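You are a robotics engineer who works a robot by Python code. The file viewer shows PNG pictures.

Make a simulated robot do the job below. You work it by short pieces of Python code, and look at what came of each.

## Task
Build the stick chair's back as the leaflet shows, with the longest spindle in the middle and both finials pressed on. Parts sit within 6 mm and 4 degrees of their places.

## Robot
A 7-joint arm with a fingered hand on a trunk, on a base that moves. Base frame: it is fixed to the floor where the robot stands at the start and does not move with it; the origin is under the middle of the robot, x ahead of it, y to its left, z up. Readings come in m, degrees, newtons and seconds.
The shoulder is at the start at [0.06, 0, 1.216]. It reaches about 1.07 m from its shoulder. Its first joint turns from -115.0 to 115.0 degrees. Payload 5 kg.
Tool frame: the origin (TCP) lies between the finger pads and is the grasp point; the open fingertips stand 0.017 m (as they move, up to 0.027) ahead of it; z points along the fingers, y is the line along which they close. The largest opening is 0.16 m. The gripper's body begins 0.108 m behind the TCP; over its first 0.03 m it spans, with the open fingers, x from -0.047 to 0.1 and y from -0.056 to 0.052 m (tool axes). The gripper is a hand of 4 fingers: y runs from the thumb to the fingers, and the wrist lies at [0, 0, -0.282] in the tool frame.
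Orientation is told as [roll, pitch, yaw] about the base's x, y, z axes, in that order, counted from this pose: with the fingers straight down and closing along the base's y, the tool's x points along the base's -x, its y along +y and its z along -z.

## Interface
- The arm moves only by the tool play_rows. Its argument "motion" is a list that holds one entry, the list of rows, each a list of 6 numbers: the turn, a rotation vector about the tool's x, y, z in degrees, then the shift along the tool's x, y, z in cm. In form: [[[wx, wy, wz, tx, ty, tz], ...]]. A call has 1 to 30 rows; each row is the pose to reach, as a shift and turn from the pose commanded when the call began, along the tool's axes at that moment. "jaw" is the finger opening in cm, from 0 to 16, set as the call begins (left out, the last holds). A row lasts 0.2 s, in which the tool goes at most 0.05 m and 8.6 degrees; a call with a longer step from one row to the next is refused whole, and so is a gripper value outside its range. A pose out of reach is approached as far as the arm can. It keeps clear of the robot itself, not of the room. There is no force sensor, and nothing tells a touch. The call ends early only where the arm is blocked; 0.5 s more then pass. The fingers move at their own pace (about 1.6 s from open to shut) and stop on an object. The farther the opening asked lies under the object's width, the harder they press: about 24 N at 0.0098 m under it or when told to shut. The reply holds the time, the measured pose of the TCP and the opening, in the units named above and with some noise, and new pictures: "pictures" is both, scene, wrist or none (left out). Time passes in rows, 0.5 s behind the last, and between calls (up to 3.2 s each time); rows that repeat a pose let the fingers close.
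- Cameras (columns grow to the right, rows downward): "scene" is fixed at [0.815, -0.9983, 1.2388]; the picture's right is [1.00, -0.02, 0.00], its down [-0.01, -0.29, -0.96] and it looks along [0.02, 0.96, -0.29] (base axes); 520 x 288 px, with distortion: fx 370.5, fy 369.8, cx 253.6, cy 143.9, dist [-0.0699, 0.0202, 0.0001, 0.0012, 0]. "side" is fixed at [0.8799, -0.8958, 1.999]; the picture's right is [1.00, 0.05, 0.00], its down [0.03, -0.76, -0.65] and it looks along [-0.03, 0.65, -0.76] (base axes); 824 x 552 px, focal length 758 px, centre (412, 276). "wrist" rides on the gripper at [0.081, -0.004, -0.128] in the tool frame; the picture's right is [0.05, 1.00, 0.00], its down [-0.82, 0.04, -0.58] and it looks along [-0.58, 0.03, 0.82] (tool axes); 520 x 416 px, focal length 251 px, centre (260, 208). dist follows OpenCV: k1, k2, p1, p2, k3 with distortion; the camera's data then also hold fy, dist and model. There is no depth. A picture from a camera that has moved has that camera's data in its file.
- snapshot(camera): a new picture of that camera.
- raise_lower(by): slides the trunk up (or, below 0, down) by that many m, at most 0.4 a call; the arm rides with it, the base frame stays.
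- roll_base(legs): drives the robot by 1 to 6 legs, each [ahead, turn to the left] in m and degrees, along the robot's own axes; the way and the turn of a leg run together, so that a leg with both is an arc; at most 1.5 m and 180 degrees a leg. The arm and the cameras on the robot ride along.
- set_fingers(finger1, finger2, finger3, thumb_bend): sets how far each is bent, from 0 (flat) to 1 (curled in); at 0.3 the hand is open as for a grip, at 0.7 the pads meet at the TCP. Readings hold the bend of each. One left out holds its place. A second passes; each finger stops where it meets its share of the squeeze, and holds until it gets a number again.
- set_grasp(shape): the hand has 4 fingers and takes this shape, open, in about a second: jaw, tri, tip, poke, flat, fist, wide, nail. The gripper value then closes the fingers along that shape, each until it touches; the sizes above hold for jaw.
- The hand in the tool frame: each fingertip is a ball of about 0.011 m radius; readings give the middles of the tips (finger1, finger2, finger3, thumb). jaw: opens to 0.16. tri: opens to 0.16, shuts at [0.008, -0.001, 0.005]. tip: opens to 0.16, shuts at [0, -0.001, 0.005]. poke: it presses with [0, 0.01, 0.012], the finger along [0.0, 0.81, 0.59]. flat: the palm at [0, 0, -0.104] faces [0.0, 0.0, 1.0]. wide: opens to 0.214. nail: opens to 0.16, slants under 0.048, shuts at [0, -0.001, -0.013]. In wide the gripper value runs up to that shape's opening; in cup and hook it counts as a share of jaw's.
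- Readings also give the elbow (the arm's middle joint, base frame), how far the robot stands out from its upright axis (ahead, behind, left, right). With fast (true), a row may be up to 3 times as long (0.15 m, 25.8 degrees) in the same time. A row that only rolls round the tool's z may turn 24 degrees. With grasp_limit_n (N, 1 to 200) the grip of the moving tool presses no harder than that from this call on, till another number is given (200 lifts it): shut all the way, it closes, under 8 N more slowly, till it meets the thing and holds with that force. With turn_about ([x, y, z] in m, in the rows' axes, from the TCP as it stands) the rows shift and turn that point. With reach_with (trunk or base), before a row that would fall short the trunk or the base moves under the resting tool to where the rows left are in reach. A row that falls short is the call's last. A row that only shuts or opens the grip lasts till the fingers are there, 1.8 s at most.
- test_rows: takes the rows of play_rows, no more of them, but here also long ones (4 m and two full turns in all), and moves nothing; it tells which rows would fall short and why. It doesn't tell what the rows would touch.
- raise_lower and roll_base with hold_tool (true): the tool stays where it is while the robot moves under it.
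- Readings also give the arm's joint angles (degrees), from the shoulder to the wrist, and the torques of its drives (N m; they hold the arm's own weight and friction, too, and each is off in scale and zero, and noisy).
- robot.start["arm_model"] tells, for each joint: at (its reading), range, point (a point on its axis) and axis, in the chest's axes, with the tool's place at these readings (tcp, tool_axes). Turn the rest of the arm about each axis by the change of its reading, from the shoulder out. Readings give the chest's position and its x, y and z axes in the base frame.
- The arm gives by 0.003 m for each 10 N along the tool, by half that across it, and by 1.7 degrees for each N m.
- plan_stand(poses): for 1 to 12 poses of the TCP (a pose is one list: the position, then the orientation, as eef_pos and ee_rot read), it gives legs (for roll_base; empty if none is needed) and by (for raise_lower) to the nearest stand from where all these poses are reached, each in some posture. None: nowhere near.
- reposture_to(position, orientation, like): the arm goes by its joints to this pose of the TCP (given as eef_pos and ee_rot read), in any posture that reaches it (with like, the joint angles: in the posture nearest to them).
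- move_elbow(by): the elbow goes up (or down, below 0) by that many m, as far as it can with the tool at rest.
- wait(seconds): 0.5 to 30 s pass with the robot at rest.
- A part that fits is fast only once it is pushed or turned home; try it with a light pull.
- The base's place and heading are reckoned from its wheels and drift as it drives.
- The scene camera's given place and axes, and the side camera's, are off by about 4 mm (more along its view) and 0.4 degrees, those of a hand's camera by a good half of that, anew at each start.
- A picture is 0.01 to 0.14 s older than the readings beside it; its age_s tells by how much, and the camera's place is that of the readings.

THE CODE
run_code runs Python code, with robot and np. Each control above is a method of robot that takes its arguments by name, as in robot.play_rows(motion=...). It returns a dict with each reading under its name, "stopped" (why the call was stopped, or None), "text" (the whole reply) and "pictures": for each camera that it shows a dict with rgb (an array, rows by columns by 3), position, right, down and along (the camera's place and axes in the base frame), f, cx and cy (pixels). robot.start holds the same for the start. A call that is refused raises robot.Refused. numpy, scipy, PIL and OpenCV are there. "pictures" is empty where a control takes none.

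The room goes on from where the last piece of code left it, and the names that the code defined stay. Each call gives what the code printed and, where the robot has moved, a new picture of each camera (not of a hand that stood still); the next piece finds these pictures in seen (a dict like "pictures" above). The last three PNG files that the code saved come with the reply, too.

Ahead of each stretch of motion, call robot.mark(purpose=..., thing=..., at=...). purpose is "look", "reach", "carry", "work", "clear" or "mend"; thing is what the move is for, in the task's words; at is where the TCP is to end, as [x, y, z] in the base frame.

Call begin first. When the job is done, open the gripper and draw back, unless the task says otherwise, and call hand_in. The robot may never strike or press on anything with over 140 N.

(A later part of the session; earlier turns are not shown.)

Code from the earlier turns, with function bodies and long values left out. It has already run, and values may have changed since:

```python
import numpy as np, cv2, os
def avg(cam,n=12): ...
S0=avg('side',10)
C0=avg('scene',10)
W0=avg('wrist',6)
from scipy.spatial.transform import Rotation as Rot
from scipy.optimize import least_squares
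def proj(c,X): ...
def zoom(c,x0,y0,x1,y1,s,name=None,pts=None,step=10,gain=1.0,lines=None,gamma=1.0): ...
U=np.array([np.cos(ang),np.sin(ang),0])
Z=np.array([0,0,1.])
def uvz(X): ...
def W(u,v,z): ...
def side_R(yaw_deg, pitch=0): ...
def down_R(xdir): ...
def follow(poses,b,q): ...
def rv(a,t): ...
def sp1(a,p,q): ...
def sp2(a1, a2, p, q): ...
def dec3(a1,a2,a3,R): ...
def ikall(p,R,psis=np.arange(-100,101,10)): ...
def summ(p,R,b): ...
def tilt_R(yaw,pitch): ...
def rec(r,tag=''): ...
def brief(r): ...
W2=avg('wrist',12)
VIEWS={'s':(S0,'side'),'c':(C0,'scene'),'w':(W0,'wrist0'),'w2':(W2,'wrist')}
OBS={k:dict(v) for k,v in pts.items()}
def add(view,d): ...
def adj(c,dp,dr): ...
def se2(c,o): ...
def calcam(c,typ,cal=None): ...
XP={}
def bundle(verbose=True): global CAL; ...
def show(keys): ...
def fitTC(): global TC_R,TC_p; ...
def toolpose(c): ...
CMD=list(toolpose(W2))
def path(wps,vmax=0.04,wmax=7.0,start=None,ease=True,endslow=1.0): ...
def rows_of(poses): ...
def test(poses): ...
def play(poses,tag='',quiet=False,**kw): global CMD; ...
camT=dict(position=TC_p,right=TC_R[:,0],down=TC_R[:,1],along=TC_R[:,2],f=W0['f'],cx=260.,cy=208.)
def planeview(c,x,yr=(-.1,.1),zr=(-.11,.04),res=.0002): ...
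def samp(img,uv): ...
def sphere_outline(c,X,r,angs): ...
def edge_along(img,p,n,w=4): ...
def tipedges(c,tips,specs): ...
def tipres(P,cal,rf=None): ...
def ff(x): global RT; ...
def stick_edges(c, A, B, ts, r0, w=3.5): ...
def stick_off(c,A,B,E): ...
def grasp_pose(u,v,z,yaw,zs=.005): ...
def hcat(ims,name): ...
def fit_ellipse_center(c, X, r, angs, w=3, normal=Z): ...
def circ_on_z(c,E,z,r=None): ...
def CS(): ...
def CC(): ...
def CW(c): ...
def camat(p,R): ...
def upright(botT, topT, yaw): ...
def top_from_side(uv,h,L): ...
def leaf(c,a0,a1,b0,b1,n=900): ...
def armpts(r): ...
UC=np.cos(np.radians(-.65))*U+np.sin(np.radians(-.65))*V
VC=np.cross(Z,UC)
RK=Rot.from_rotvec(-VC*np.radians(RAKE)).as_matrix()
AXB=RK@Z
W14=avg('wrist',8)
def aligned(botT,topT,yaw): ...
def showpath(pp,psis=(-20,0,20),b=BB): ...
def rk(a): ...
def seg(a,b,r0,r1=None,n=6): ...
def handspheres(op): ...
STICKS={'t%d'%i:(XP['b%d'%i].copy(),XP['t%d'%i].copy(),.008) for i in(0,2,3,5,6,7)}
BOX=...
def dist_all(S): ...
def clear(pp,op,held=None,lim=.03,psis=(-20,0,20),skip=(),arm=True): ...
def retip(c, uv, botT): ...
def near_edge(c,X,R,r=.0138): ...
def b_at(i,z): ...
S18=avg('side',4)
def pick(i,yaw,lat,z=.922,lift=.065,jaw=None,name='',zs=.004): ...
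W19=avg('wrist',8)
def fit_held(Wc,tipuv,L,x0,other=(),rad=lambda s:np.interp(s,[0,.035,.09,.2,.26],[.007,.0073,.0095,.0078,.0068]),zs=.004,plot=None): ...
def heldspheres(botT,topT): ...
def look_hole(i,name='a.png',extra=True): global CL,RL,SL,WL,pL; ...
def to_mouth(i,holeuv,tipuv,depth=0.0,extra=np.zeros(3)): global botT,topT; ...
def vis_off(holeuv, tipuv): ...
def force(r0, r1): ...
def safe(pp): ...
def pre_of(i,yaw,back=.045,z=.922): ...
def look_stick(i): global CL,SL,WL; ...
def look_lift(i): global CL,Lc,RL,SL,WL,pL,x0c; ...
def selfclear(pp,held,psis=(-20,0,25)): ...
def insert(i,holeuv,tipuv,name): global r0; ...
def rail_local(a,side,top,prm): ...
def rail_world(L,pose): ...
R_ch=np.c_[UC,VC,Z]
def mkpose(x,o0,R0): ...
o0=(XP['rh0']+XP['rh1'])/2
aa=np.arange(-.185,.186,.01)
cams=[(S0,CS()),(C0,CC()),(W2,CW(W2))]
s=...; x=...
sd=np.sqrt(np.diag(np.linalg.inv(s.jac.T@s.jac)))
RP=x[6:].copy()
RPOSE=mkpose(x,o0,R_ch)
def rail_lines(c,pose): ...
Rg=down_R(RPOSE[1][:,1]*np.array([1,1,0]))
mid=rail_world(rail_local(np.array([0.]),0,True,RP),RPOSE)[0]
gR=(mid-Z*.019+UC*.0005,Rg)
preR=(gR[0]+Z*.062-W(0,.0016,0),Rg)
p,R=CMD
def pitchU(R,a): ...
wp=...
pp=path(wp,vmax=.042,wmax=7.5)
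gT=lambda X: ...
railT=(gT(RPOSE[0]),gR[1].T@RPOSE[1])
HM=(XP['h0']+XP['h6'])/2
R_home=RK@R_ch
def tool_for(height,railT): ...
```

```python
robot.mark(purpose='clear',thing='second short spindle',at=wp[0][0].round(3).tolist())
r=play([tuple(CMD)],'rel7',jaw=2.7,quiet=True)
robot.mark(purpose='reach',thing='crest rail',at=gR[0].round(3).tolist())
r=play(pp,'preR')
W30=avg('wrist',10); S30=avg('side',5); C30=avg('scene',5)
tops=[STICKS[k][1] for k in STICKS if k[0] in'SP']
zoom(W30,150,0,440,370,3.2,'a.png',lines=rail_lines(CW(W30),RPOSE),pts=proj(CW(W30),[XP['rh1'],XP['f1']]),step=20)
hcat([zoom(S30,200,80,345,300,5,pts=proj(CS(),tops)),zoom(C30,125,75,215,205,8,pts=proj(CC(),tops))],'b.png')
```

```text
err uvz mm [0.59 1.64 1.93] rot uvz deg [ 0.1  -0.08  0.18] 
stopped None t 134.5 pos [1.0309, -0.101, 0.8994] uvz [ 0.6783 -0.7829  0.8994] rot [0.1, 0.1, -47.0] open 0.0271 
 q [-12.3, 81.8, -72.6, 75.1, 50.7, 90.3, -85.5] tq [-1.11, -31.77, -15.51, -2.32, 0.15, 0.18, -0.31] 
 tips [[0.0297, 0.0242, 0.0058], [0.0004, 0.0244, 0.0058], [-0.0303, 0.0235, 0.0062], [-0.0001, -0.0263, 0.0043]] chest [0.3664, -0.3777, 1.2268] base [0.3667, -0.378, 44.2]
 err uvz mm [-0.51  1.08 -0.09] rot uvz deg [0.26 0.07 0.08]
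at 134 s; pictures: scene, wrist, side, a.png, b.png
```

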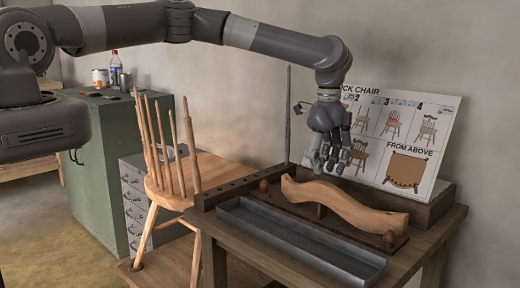

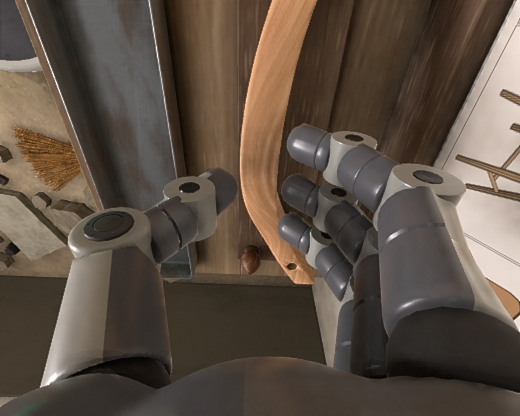

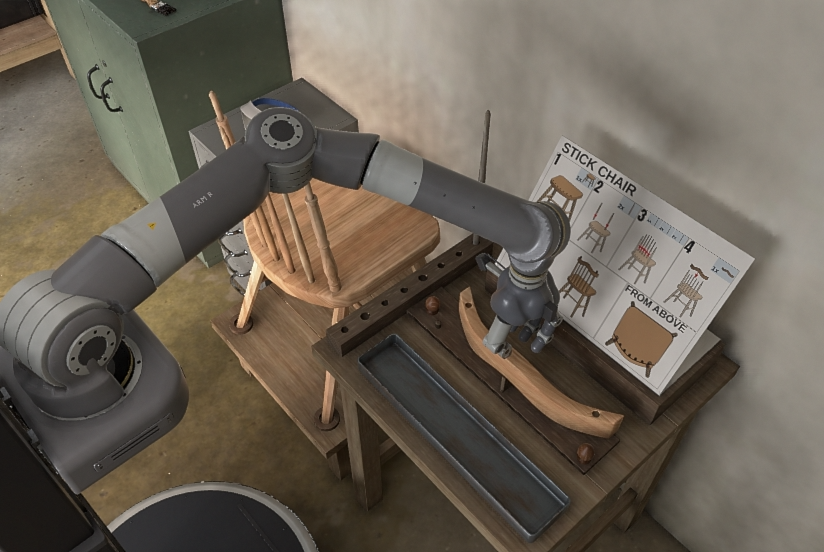

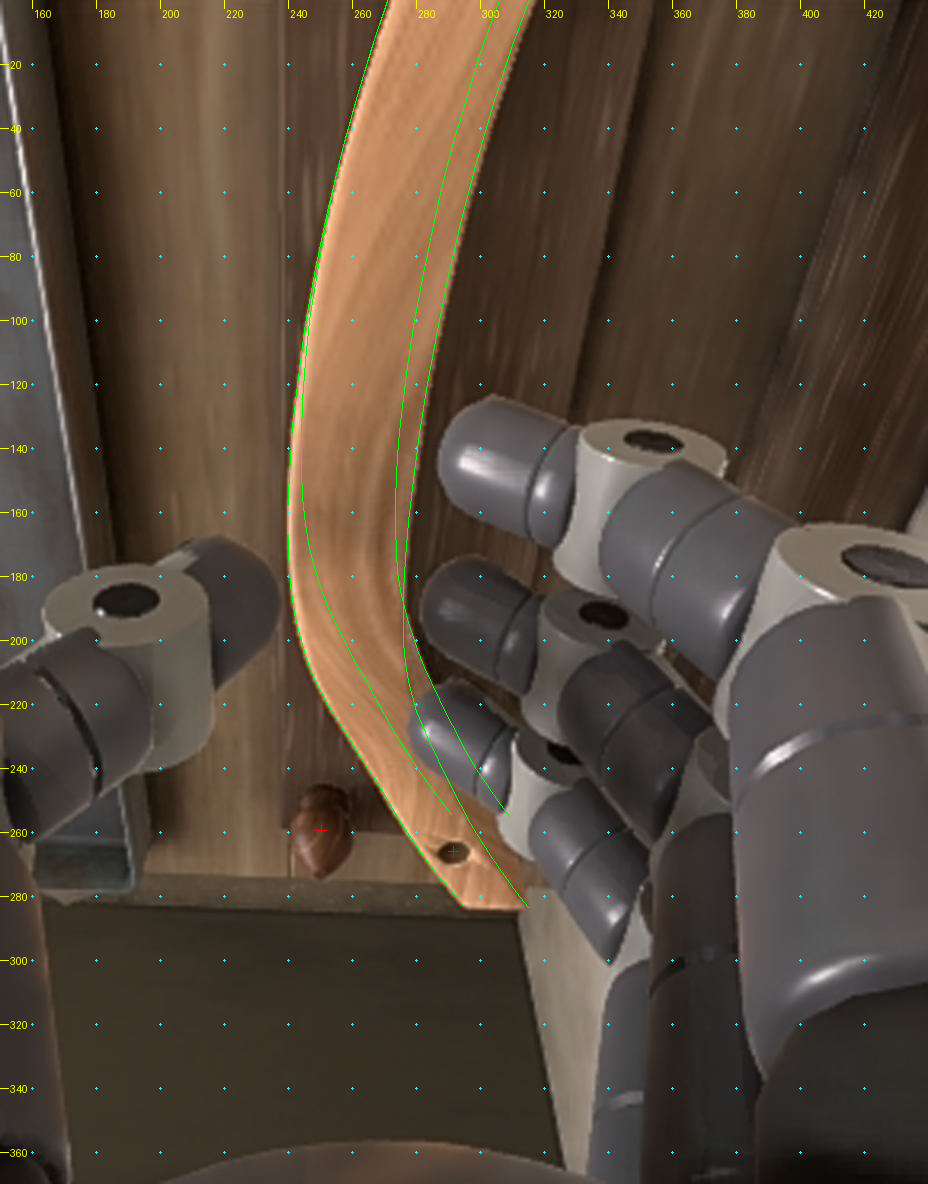

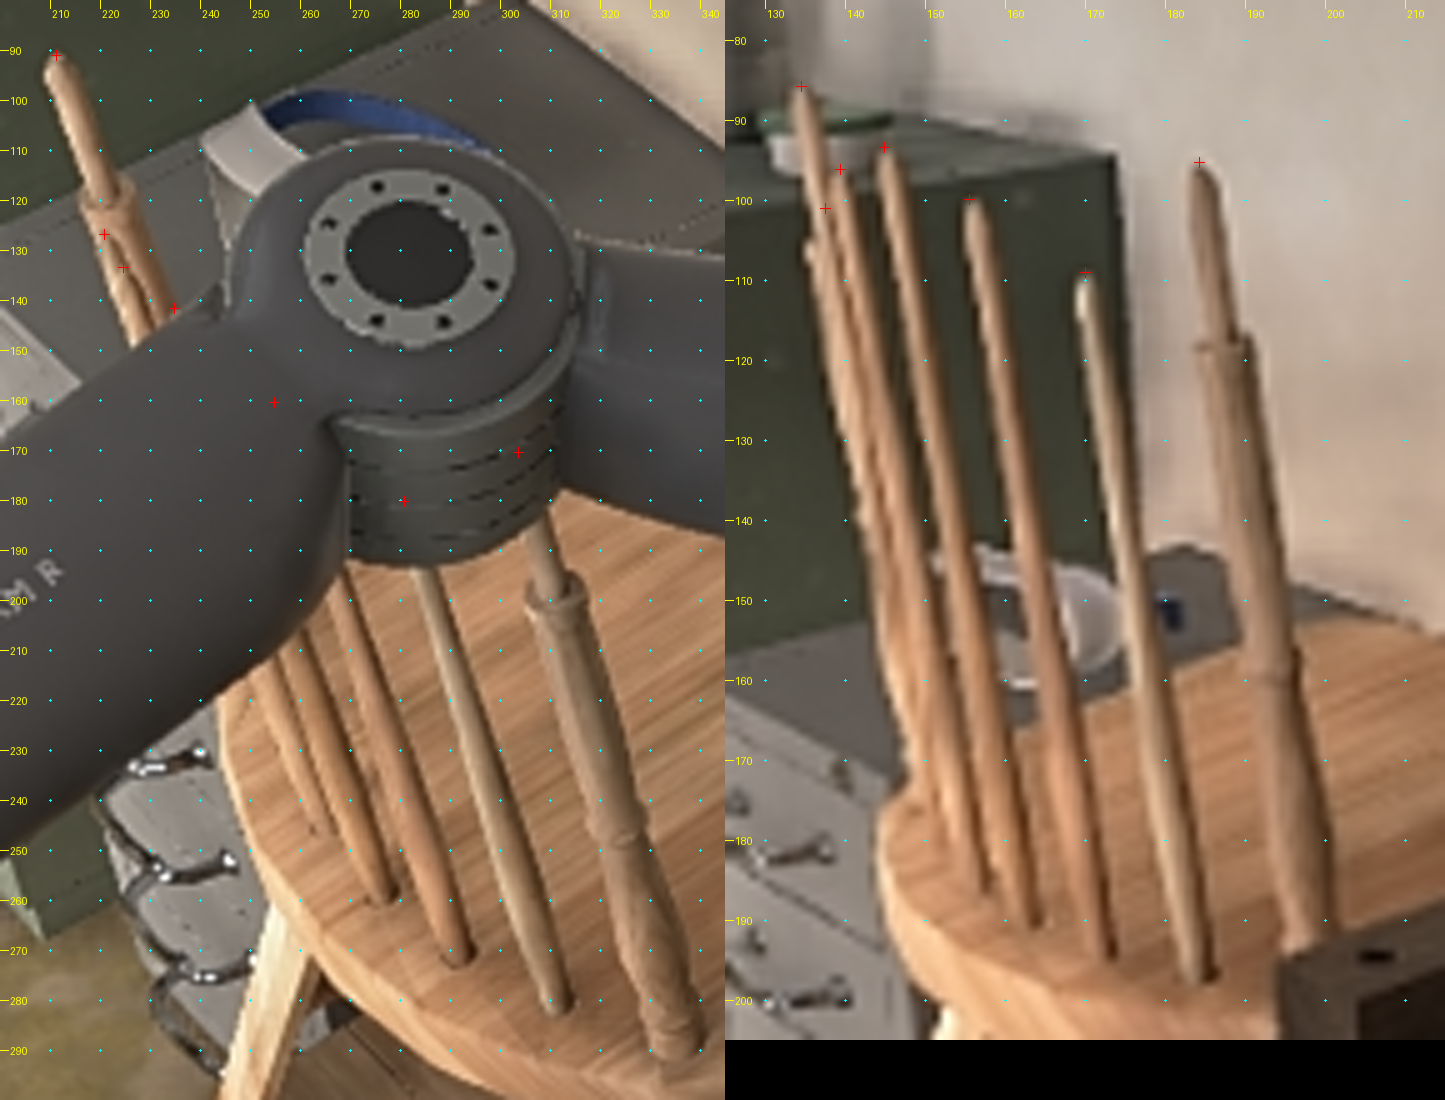

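```python
print(uvz(last['elbow']))
g=(gR[0]-W(-.0003,.0013,0),Rg)
pp=[(CMD[0]-Z*.006,Rg)]; pp+=path([g],vmax=.018,start=pp[0])
r=play(pp,'inR',jaw=5.0)
W31=avg('wrist',6)
r=play([tuple(CMD)],'closeR',jaw=0); r_grip=r
W32=avg('wrist',8); S32=avg('side',4); C32=avg('scene',4)
hcat([zoom(W31,150,0,440,370,2.6,lines=rail_lines(CW(W31),RPOSE),step=20),zoom(W32,150,0,440,370,2.6,lines=rail_lines(CW(W32),RPOSE),step=20)],'a.png')
hcat([zoom(S32,450,280,635,450,5,lines=rail_lines(CS(),RPOSE),step=0),zoom(C32,275,165,418,245,6,lines=rail_lines(CC(),RPOSE),step=0)],'b.png')
```

```text
[ 0.4484 -0.4776  1.269 ]
stopped None t 136.1 pos [1.0318, -0.1024, 0.8362] uvz [ 0.678  -0.7845  0.8362] rot [0.1, 0.1, -47.0] open 0.0505 
 q [-11.2, 86.2, -69.8, 73.5, 55.5, 85.5, -83.7] tq [-1.2, -32.62, -15.03, -1.69, 0.19, 0.12, -0.29] 
 tips [[0.0297, 0.0352, 0.0073], [0.0007, 0.0358, 0.0063], [-0.0299, 0.0362, 0.0058], [-0.0001, -0.0385, 0.0039]] chest [0.3672, -0.377, 1.2222] base [0.3667, -0.378, 44.2]
 err uvz mm [-1.89  1.25 -1.38] rot uvz deg [0.32 0.11 0.05] 
stopped None t 137.6 pos [1.0318, -0.1023, 0.8359] uvz [ 0.678  -0.7845  0.8359] rot [0.2, 0.1, -47.0] open 0.0261 
 q [-11.2, 86.1, -69.8, 73.5, 55.6, 85.4, -83.7] tq [-0.46, -31.63, -15.09, -1.27, -0.11, 0.1, -0.31] 
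 tips [[0.03, 0.0215, 0.0061], [-0.0004, 0.0218, 0.0053], [-0.0296, 0.0216, 0.0056], [0.0004, -0.0255, 0.0042]] chest [0.3674, -0.3769, 1.2222] base [0.3667, -0.378, 44.2]
 err uvz mm [-1.3   1.43 -1.3 ] rot uvz deg [0.33 0.02 0.02]
at 138 s; pictures: scene, wrist, side, a.png, b.png
```

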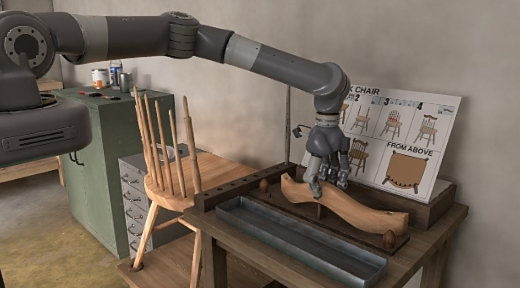

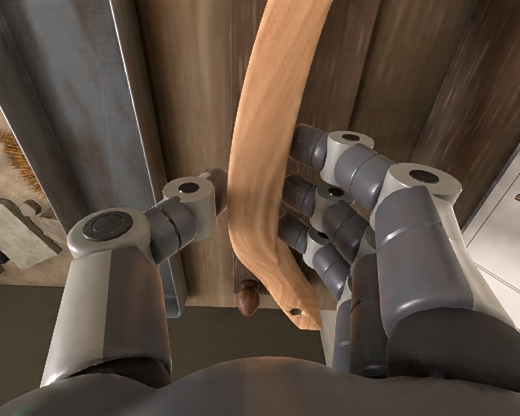

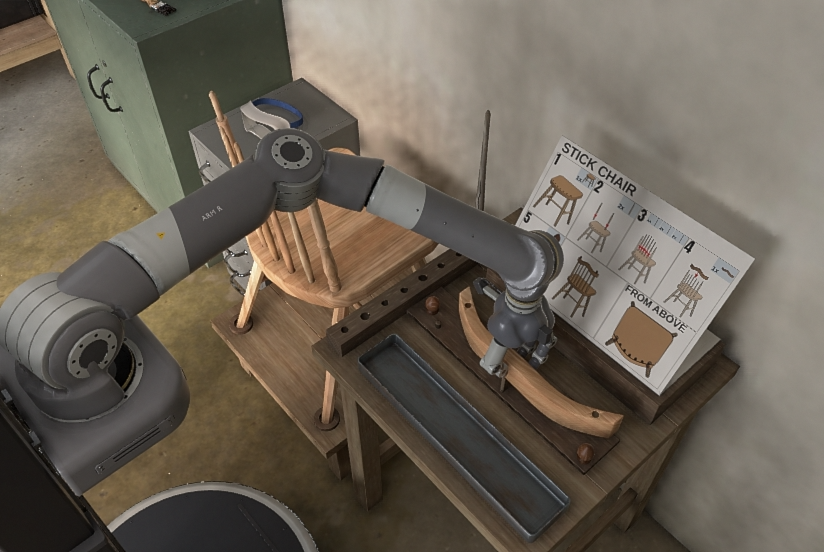

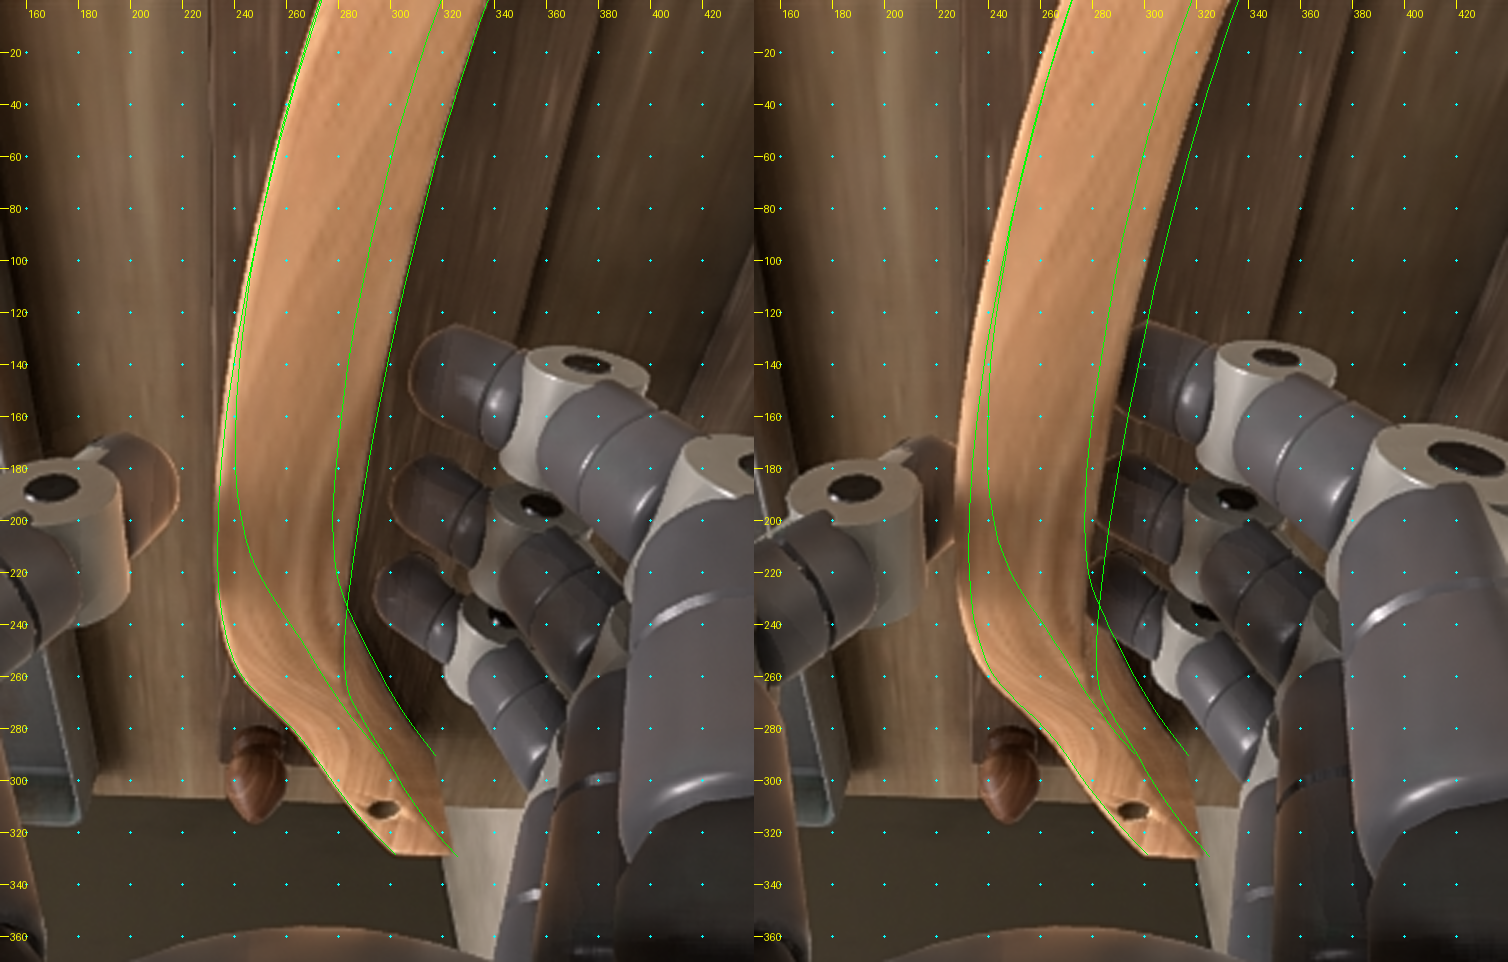

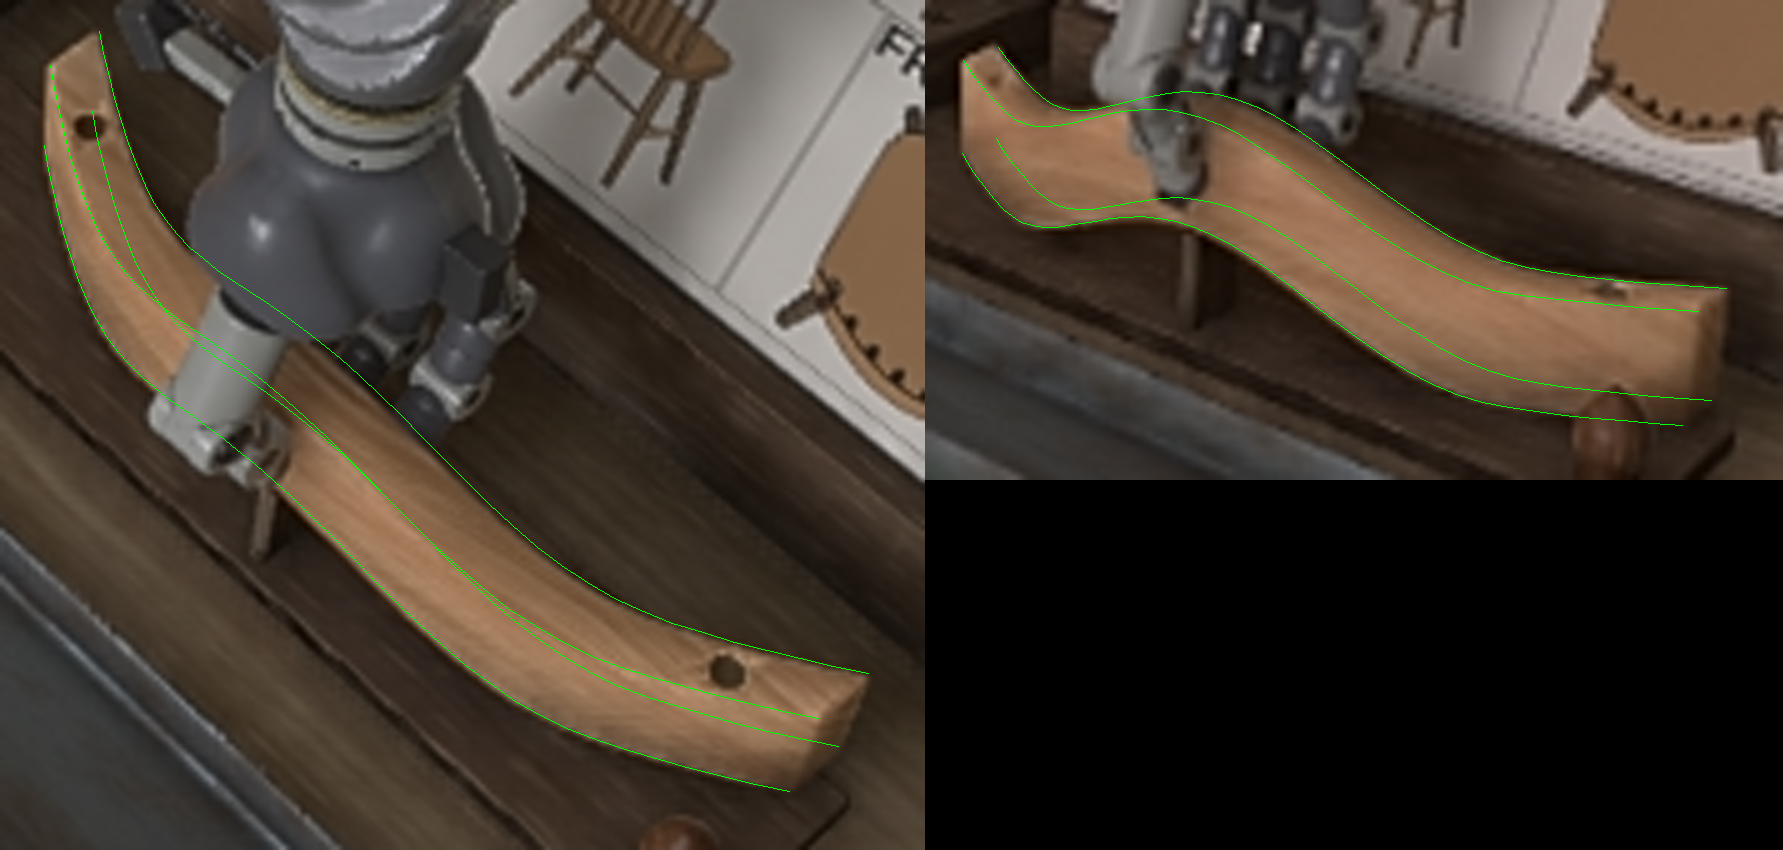

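```python
robot.mark(purpose='carry',thing='crest rail',at=W(.525,-.147,1.136).round(3).tolist())
r=play(path([(CMD[0]+Z*.08,CMD[1])],vmax=.018),'liftR'); print('F',force(r_grip,r))
W33=avg('wrist',8); S33=avg('side',4); C33=avg('scene',4)
p32,R32=toolpose(W32); p33,R33=toolpose(W33)
railT=(R32.T@(RPOSE[0]-p32),R32.T@RPOSE[1])
pose=(p33+R33@railT[0],R33@railT[1])
zoom(W33,150,0,440,370,2.8,'a.png',lines=rail_lines(CW(W33),pose),step=20)
hcat([zoom(S33,450,250,650,430,5,lines=rail_lines(CS(),pose),step=10),zoom(C33,275,135,425,220,6,lines=rail_lines(CC(),pose),step=10)],'b.png')
```

```text
stopped None t 139.4 pos [1.0321, -0.1025, 0.9185] uvz [ 0.6781 -0.7848  0.9185] rot [0.1, 0.0, -47.0] open 0.0253 
 q [-12.4, 79.6, -72.9, 75.4, 48.2, 91.3, -85.6] tq [-0.26, -33.67, -16.83, -3.85, 0.11, 0.3, -0.26] 
 tips [[0.0302, 0.0213, 0.0051], [-0.0004, 0.0205, 0.0061], [-0.0296, 0.0216, 0.0056], [0.0001, -0.0251, 0.002]] chest [0.3659, -0.3768, 1.2242] base [0.3667, -0.3781, 44.2]
 err uvz mm [-1.02  0.53  2.12] rot uvz deg [0.18 0.04 0.14] 
F [-4.9  2.  -1.8]
at 139 s; pictures: scene, wrist, side, a.png, b.png
```

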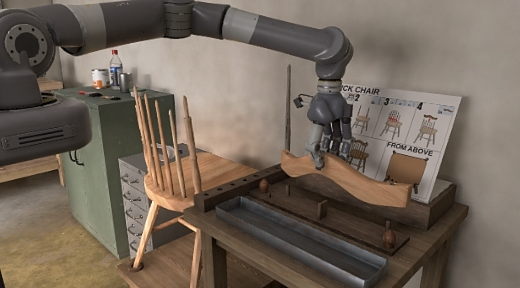

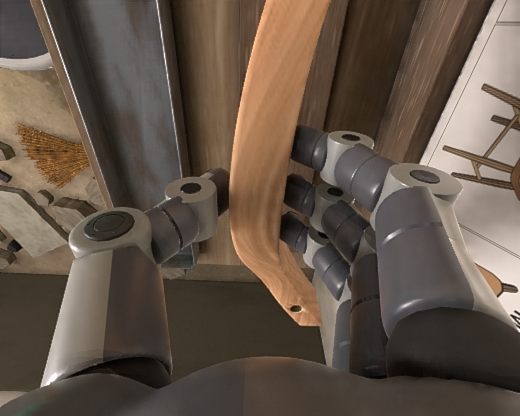

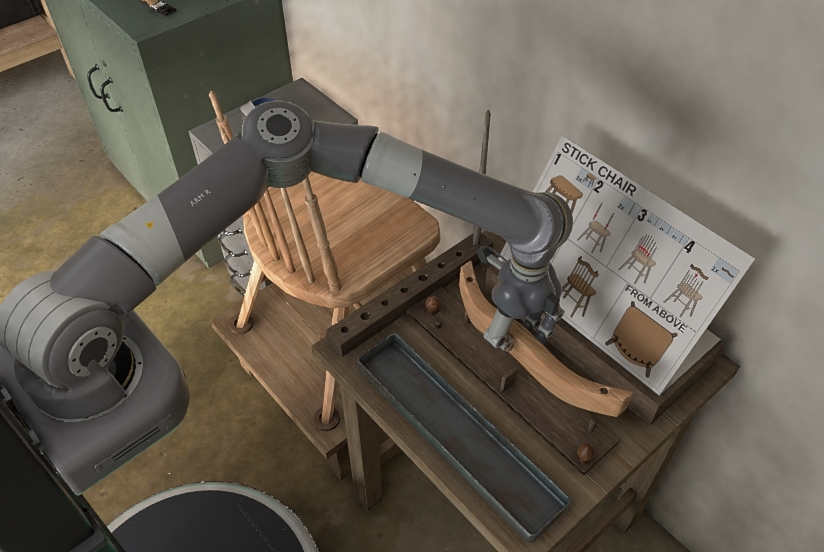

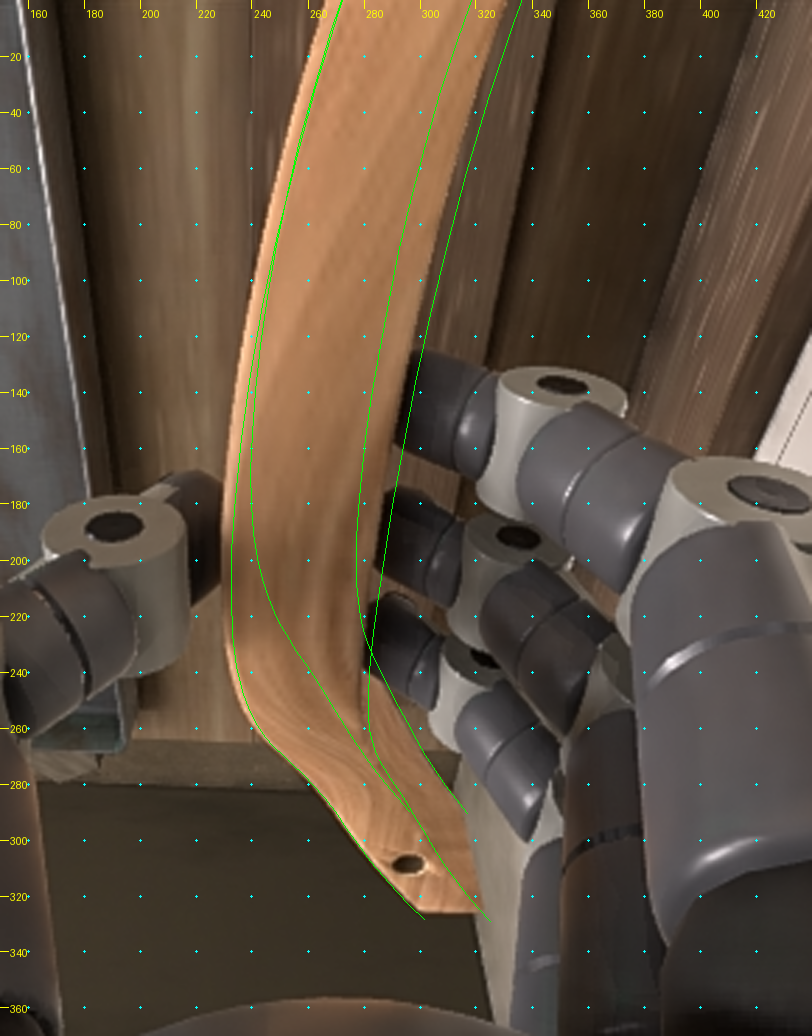

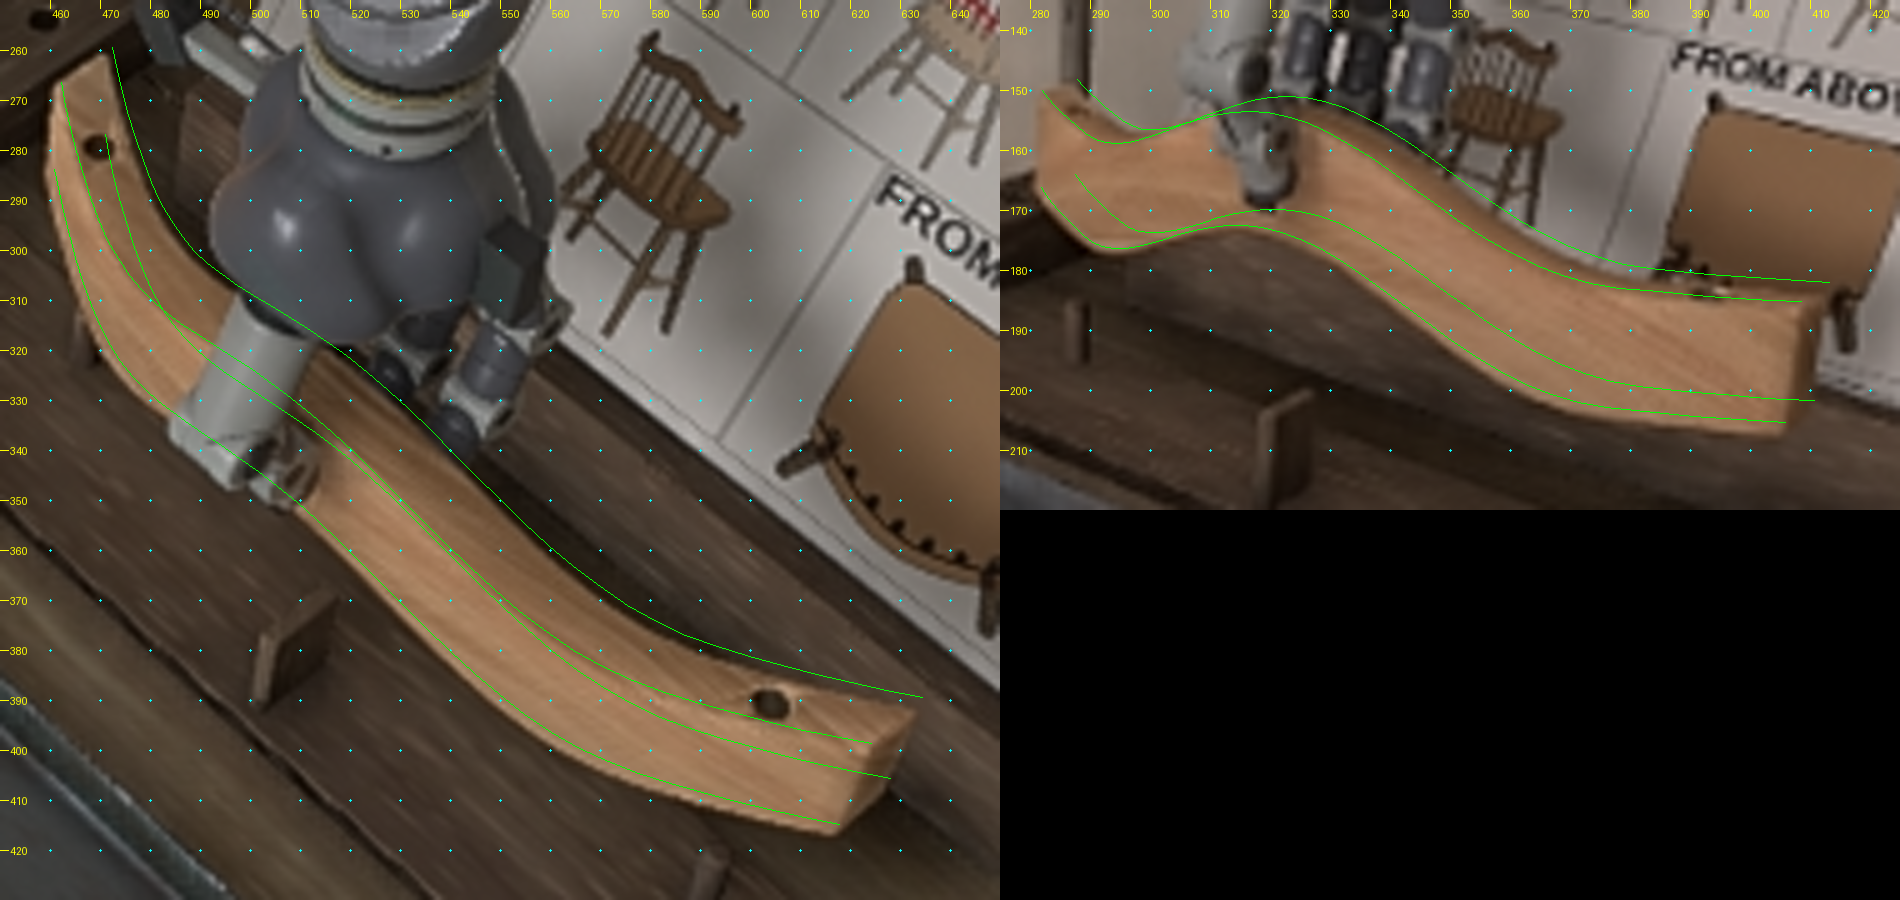

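```python
def rail_edges(im,c,pose,specs,w,prm):
    ED=[]
    for side,top,aa in specs:
        uv=proj(c,rail_world(rail_local(aa,side,top,prm),pose)); tg=proj(c,rail_world(rail_local(aa+.001,side,top,prm),pose))-uv; tg/=np.linalg.norm(tg,axis=1)[:,None]; nn=np.c_[-tg[:,1],tg[:,0]]
        res=[edge_along(im['rgbf'],p,n,w) for p,n in zip(uv,nn)]; E=np.array([e[0] for e in res]); ok=np.array([e[1]>10 for e in res])&(E[:,1]>2)
        ED.append((side,top,aa[ok],E[ok],nn[ok]))
    return ED
def rail_res(c,pose,ED,prm): return np.concatenate([((proj(c,rail_world(rail_local(aa,side,top,prm),pose))-E)*nn).sum(1) for side,top,aa,E,nn in ED])
def holeP(a,prm,top=True): return rail_local(np.array([a]),0,top,prm)
WSPEC=[(-1,True,np.arange(-.19,.085,.008)),(1,True,np.arange(-.025,.085,.006))]
FSPEC=[(1,True,np.arange(-.185,.186,.01)),(-1,False,np.arange(-.185,.186,.01))]
hcat([zoom(W30,275,250,320,290,12,step=5),zoom(W31,280,295,328,335,12,step=5),zoom(W33,280,295,328,335,12,step=5)],'a.png')
hcat([zoom(S33,458,255,480,290,16,step=5),zoom(S33,592,380,637,420,16,step=5),zoom(C33,278,143,298,165,16,step=5),zoom(C33,385,175,415,195,16,step=5)],'b.png')
```

```text
at 139 s; pictures: a.png, b.png
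```

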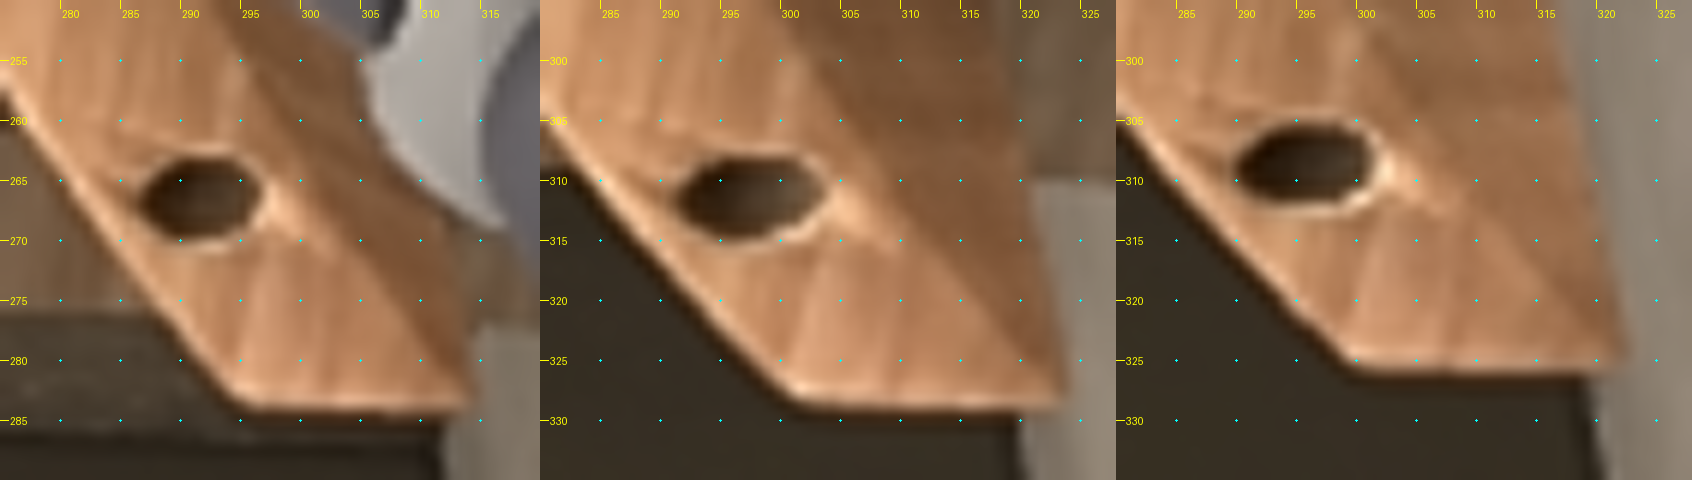

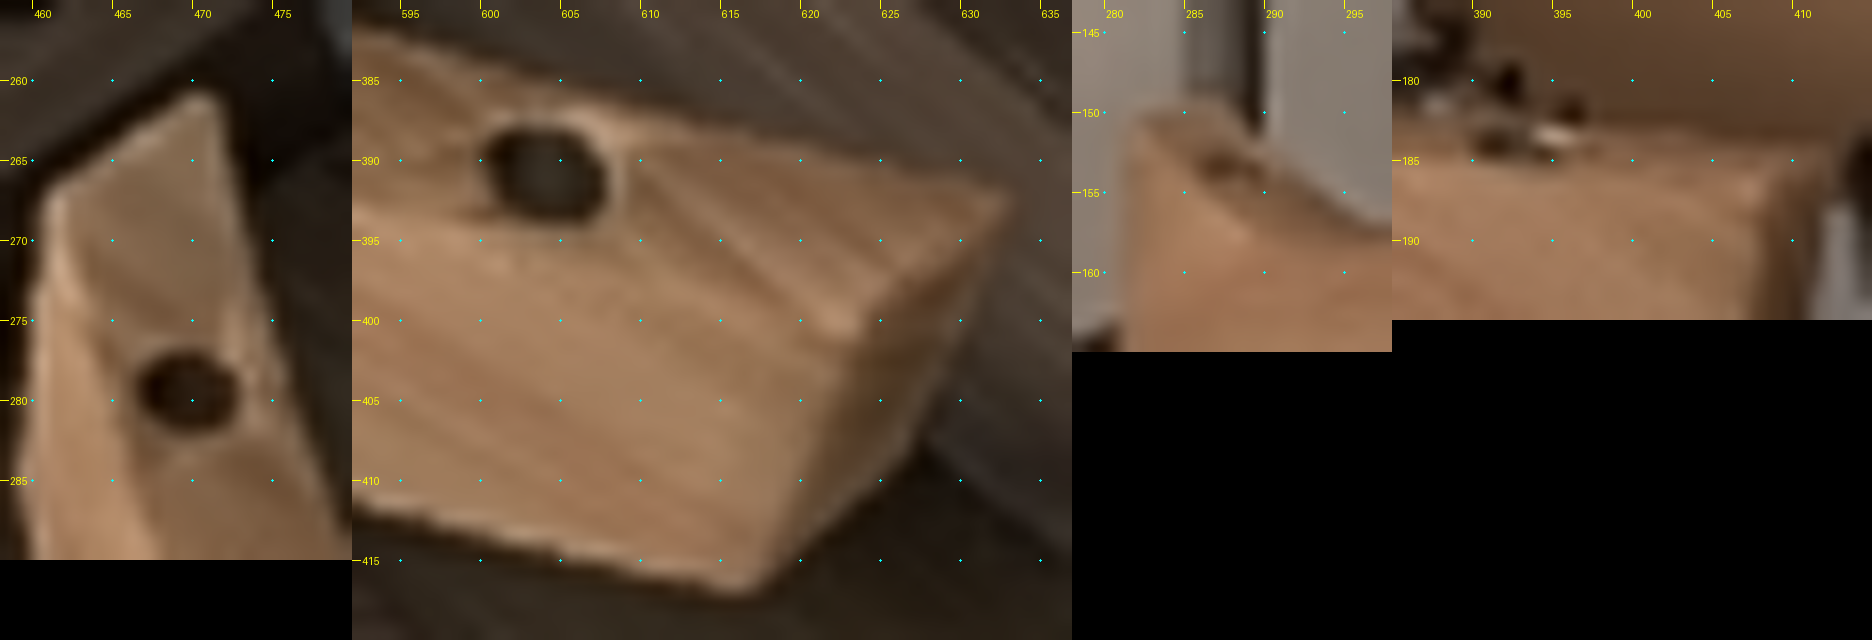

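```python
HA=.1644
def jit(c,e,p):  # small error of a reported hand pose, about the TCP
    R=Rot.from_rotvec(np.radians(e[3:6])).as_matrix(); d=dict(c); d['position']=p+R@(c['position']-p)+e[:3]
    for k in('right','down','along'): d[k]=R@c[k]
    return d
JS=np.r_[[.001]*3,[.12]*3]
poseA=RPOSE; poseB=(pose[0]+W(-.002,0,-.004),rk(-2)@pose[1])
sets=[('A',S0,CS(),FSPEC,[(HA,(468.4,305.3)),(-HA,(596.0,413.8))],None),('A',C0,CC(),FSPEC,[(HA,(287.6,178.6)),(-HA,(389.3,213.3))],None),
('A',W2,CW(W2),FSPEC,[(HA,(323.8,202.3)),(-HA,(171.0,191.8))],0),('A',W30,CW(W30),[WSPEC[0],(1,True,np.arange(-.06,.085,.008))],[(-HA,(291.8,266.4))],1),('A',W31,CW(W31),WSPEC,[(-HA,(297.5,311.4))],2),
('B',S33,CS(),[(1,True,np.r_[np.arange(-.185,-.05,.01),np.arange(.08,.186,.01)]),(-1,False,np.r_[np.arange(-.185,-.03,.01),np.arange(.05,.186,.01)])],[(HA,(469.8,279.5)),(-HA,(604.1,390.9))],None),
('B',C33,CC(),[(1,True,np.r_[np.arange(-.12,-.06,.01),np.arange(.08,.15,.01)]),FSPEC[1]],[(HA,(287.8,153.6))],None),('B',W33,CW(W33),WSPEC,[(-HA,(295.7,308.7))],3)]
x=np.r_[np.zeros(12),RP,np.zeros(24)]
def poses_(x): return {'A':mkpose(x[:6],*poseA),'B':mkpose(x[6:12],*poseB)}
def cam_(x,im,c,j): return c if j is None else jit(c,x[18+6*j:24+6*j],toolpose(im)[0])
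for w in(5,3,2):
    PS=poses_(x); EDs=[rail_edges(im,cam_(x,im,c,j),PS[k],sp,w if j in(1,2,3) else min(w,3),x[12:18]) for k,im,c,sp,hs,j in sets]
    def f(x,sh=False):
        PS=poses_(x); out=[x[18:]/np.tile(JS,4),[(x[12]-.0495)/.001]]
        for (k,im,c,sp,hs,j),ED in zip(sets,EDs):
            cc=cam_(x,im,c,j); e=rail_res(cc,PS[k],ED,x[12:18]); out.append(e/(.5 if j in(None,0) else .8))
            eh=[proj(cc,rail_world(holeP(a,x[12:18]),PS[k]))[0]-uv for a,uv in hs]; out+=[q/.25 for q in eh]
            if sh: print(k,len(e),np.median(np.abs(e)).round(2),np.round(eh,2).tolist())
        return np.concatenate(out)
    s=least_squares(f,x,x_scale=np.r_[np.tile([.001]*3+[.3]*3,2),[.001]*5,.05,np.tile(JS,4)],loss='soft_l1'); x=s.x
f(x,True); sd=np.sqrt(np.diag(np.linalg.inv(s.jac.T@s.jac))); print(x[:12],sd[:12],x[12:18],x[18:].reshape(4,6),sep='\n')
RP=x[12:18].copy(); PS=poses_(x)
for k in'AB': print(k,uvz(PS[k][0]),uvz(Rot.from_matrix(PS[k][1]@R_ch.T).as_rotvec(degrees=True)))
e=x[36:42]; Rj=Rot.from_rotvec(np.radians(e[3:])).as_matrix()@R33; pj=p33+e[:3]
railT=(Rj.T@(PS['B'][0]-pj),Rj.T@PS['B'][1]); print(railT)
zoom(W33,150,0,440,370,2.8,'a.png',lines=rail_lines(CW(camT),railT),step=20)
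```

```text
A 76 0.07 [[-0.05, 0.03], [-0.35, 0.41]]
A 75 0.06 [[0.29, 0.2], [0.06, 0.38]]
A 76 0.11 [[0.15, -0.06], [0.02, 0.28]]
A 54 0.12 [[-0.07, 0.1]]
A 54 0.12 [[0.15, -0.07]]
B 54 0.07 [[0.03, 0.21], [-0.08, 0.05]]
B 51 0.09 [[0.24, 0.1]]
B 54 0.12 [[0.08, -0.26]]
[-0.0008 -0.0003  0.0003 -0.0889 -0.3698 -0.0681 -0.0008 -0.      0.0014  0.5478 -1.2841  0.1549]
[0.0003 0.0003 0.0003 0.1189 0.2229 0.0871 0.0003 0.0003 0.0004 0.122  0.2631 0.0933]
[0.0494 0.0282 0.0524 0.0495 0.1385 1.0025]
[[-0.0002 -0.0007  0.0005 -0.0666  0.0152 -0.0215]
 [-0.001  -0.0004 -0.0002 -0.0541 -0.0161  0.0332]
 [-0.0001 -0.0001  0.0008 -0.0047 -0.0087  0.0338]
 [-0.     -0.0002 -0.0006  0.0098  0.0707 -0.0181]]
A [ 0.7271 -0.7843  0.8071] [-0.0355 -0.4034 -0.0932]
B [ 0.7253 -0.7848  0.8876] [0.4664 0.7021 0.2596]
(array([-0.0002,  0.0477,  0.031 ]), array([[ 0.0028,  1.    , -0.004 ],
       [ 0.9999, -0.0028,  0.0108],
       [ 0.0108, -0.004 , -0.9999]]))
at 139 s; pictures: a.png
```

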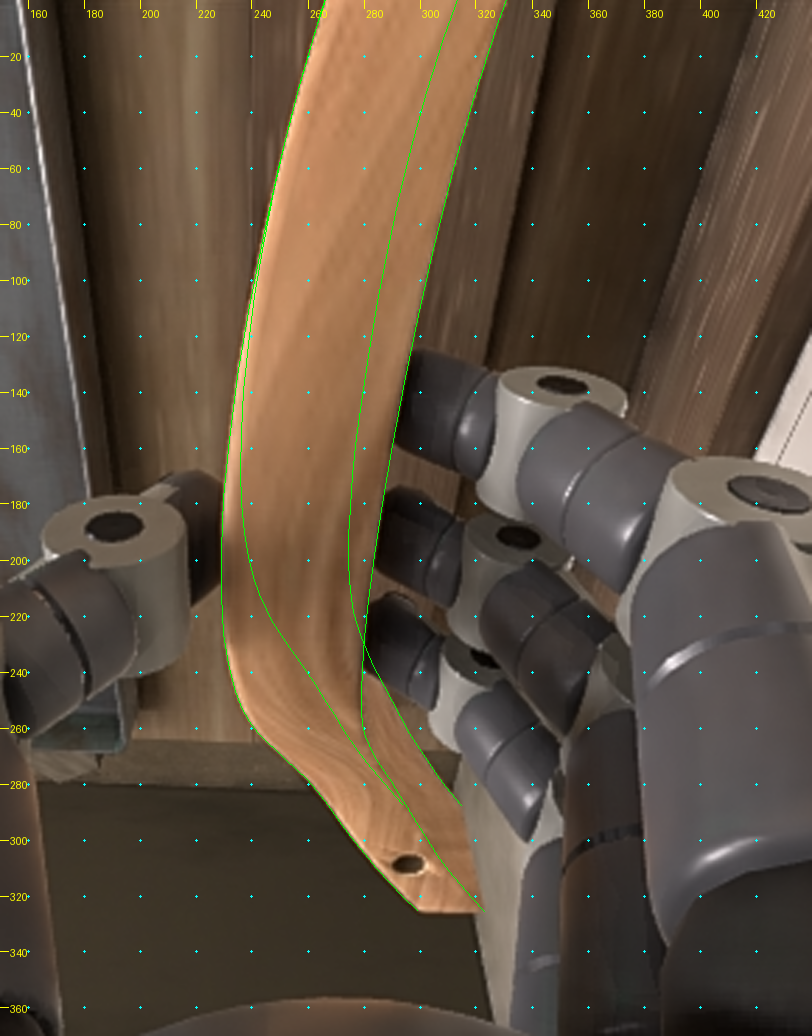

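```python
P6t=XP['h6']+XP['P0top']-XP['h0']
ims=[]
for im,c,X in((W14,CW(W14),XP['P0top']),(W19,CW(W19),XP['P0top']),(W19,CW(W19),P6t),(S18,CS(),P6t),(C30,CC(),P6t),(S30,CS(),XP['P0top']),(C30,CC(),XP['P0top'])):
    u=proj(c,X)[0]; print(u); ims.append(zoom(im,u[0]-8,u[1]-6,u[0]+10,u[1]+28,15,step=5,pts=[u]))
hcat(ims,'a.png')
```

```text
[180.0891  35.5323]
[164.9394  31.9998]
[234.0039  43.3869]
[303.9376 170.5135]
[184.5039  95.1267]
[211.3517  90.7946]
[134.7057  85.6977]
at 139 s; pictures: a.png
```

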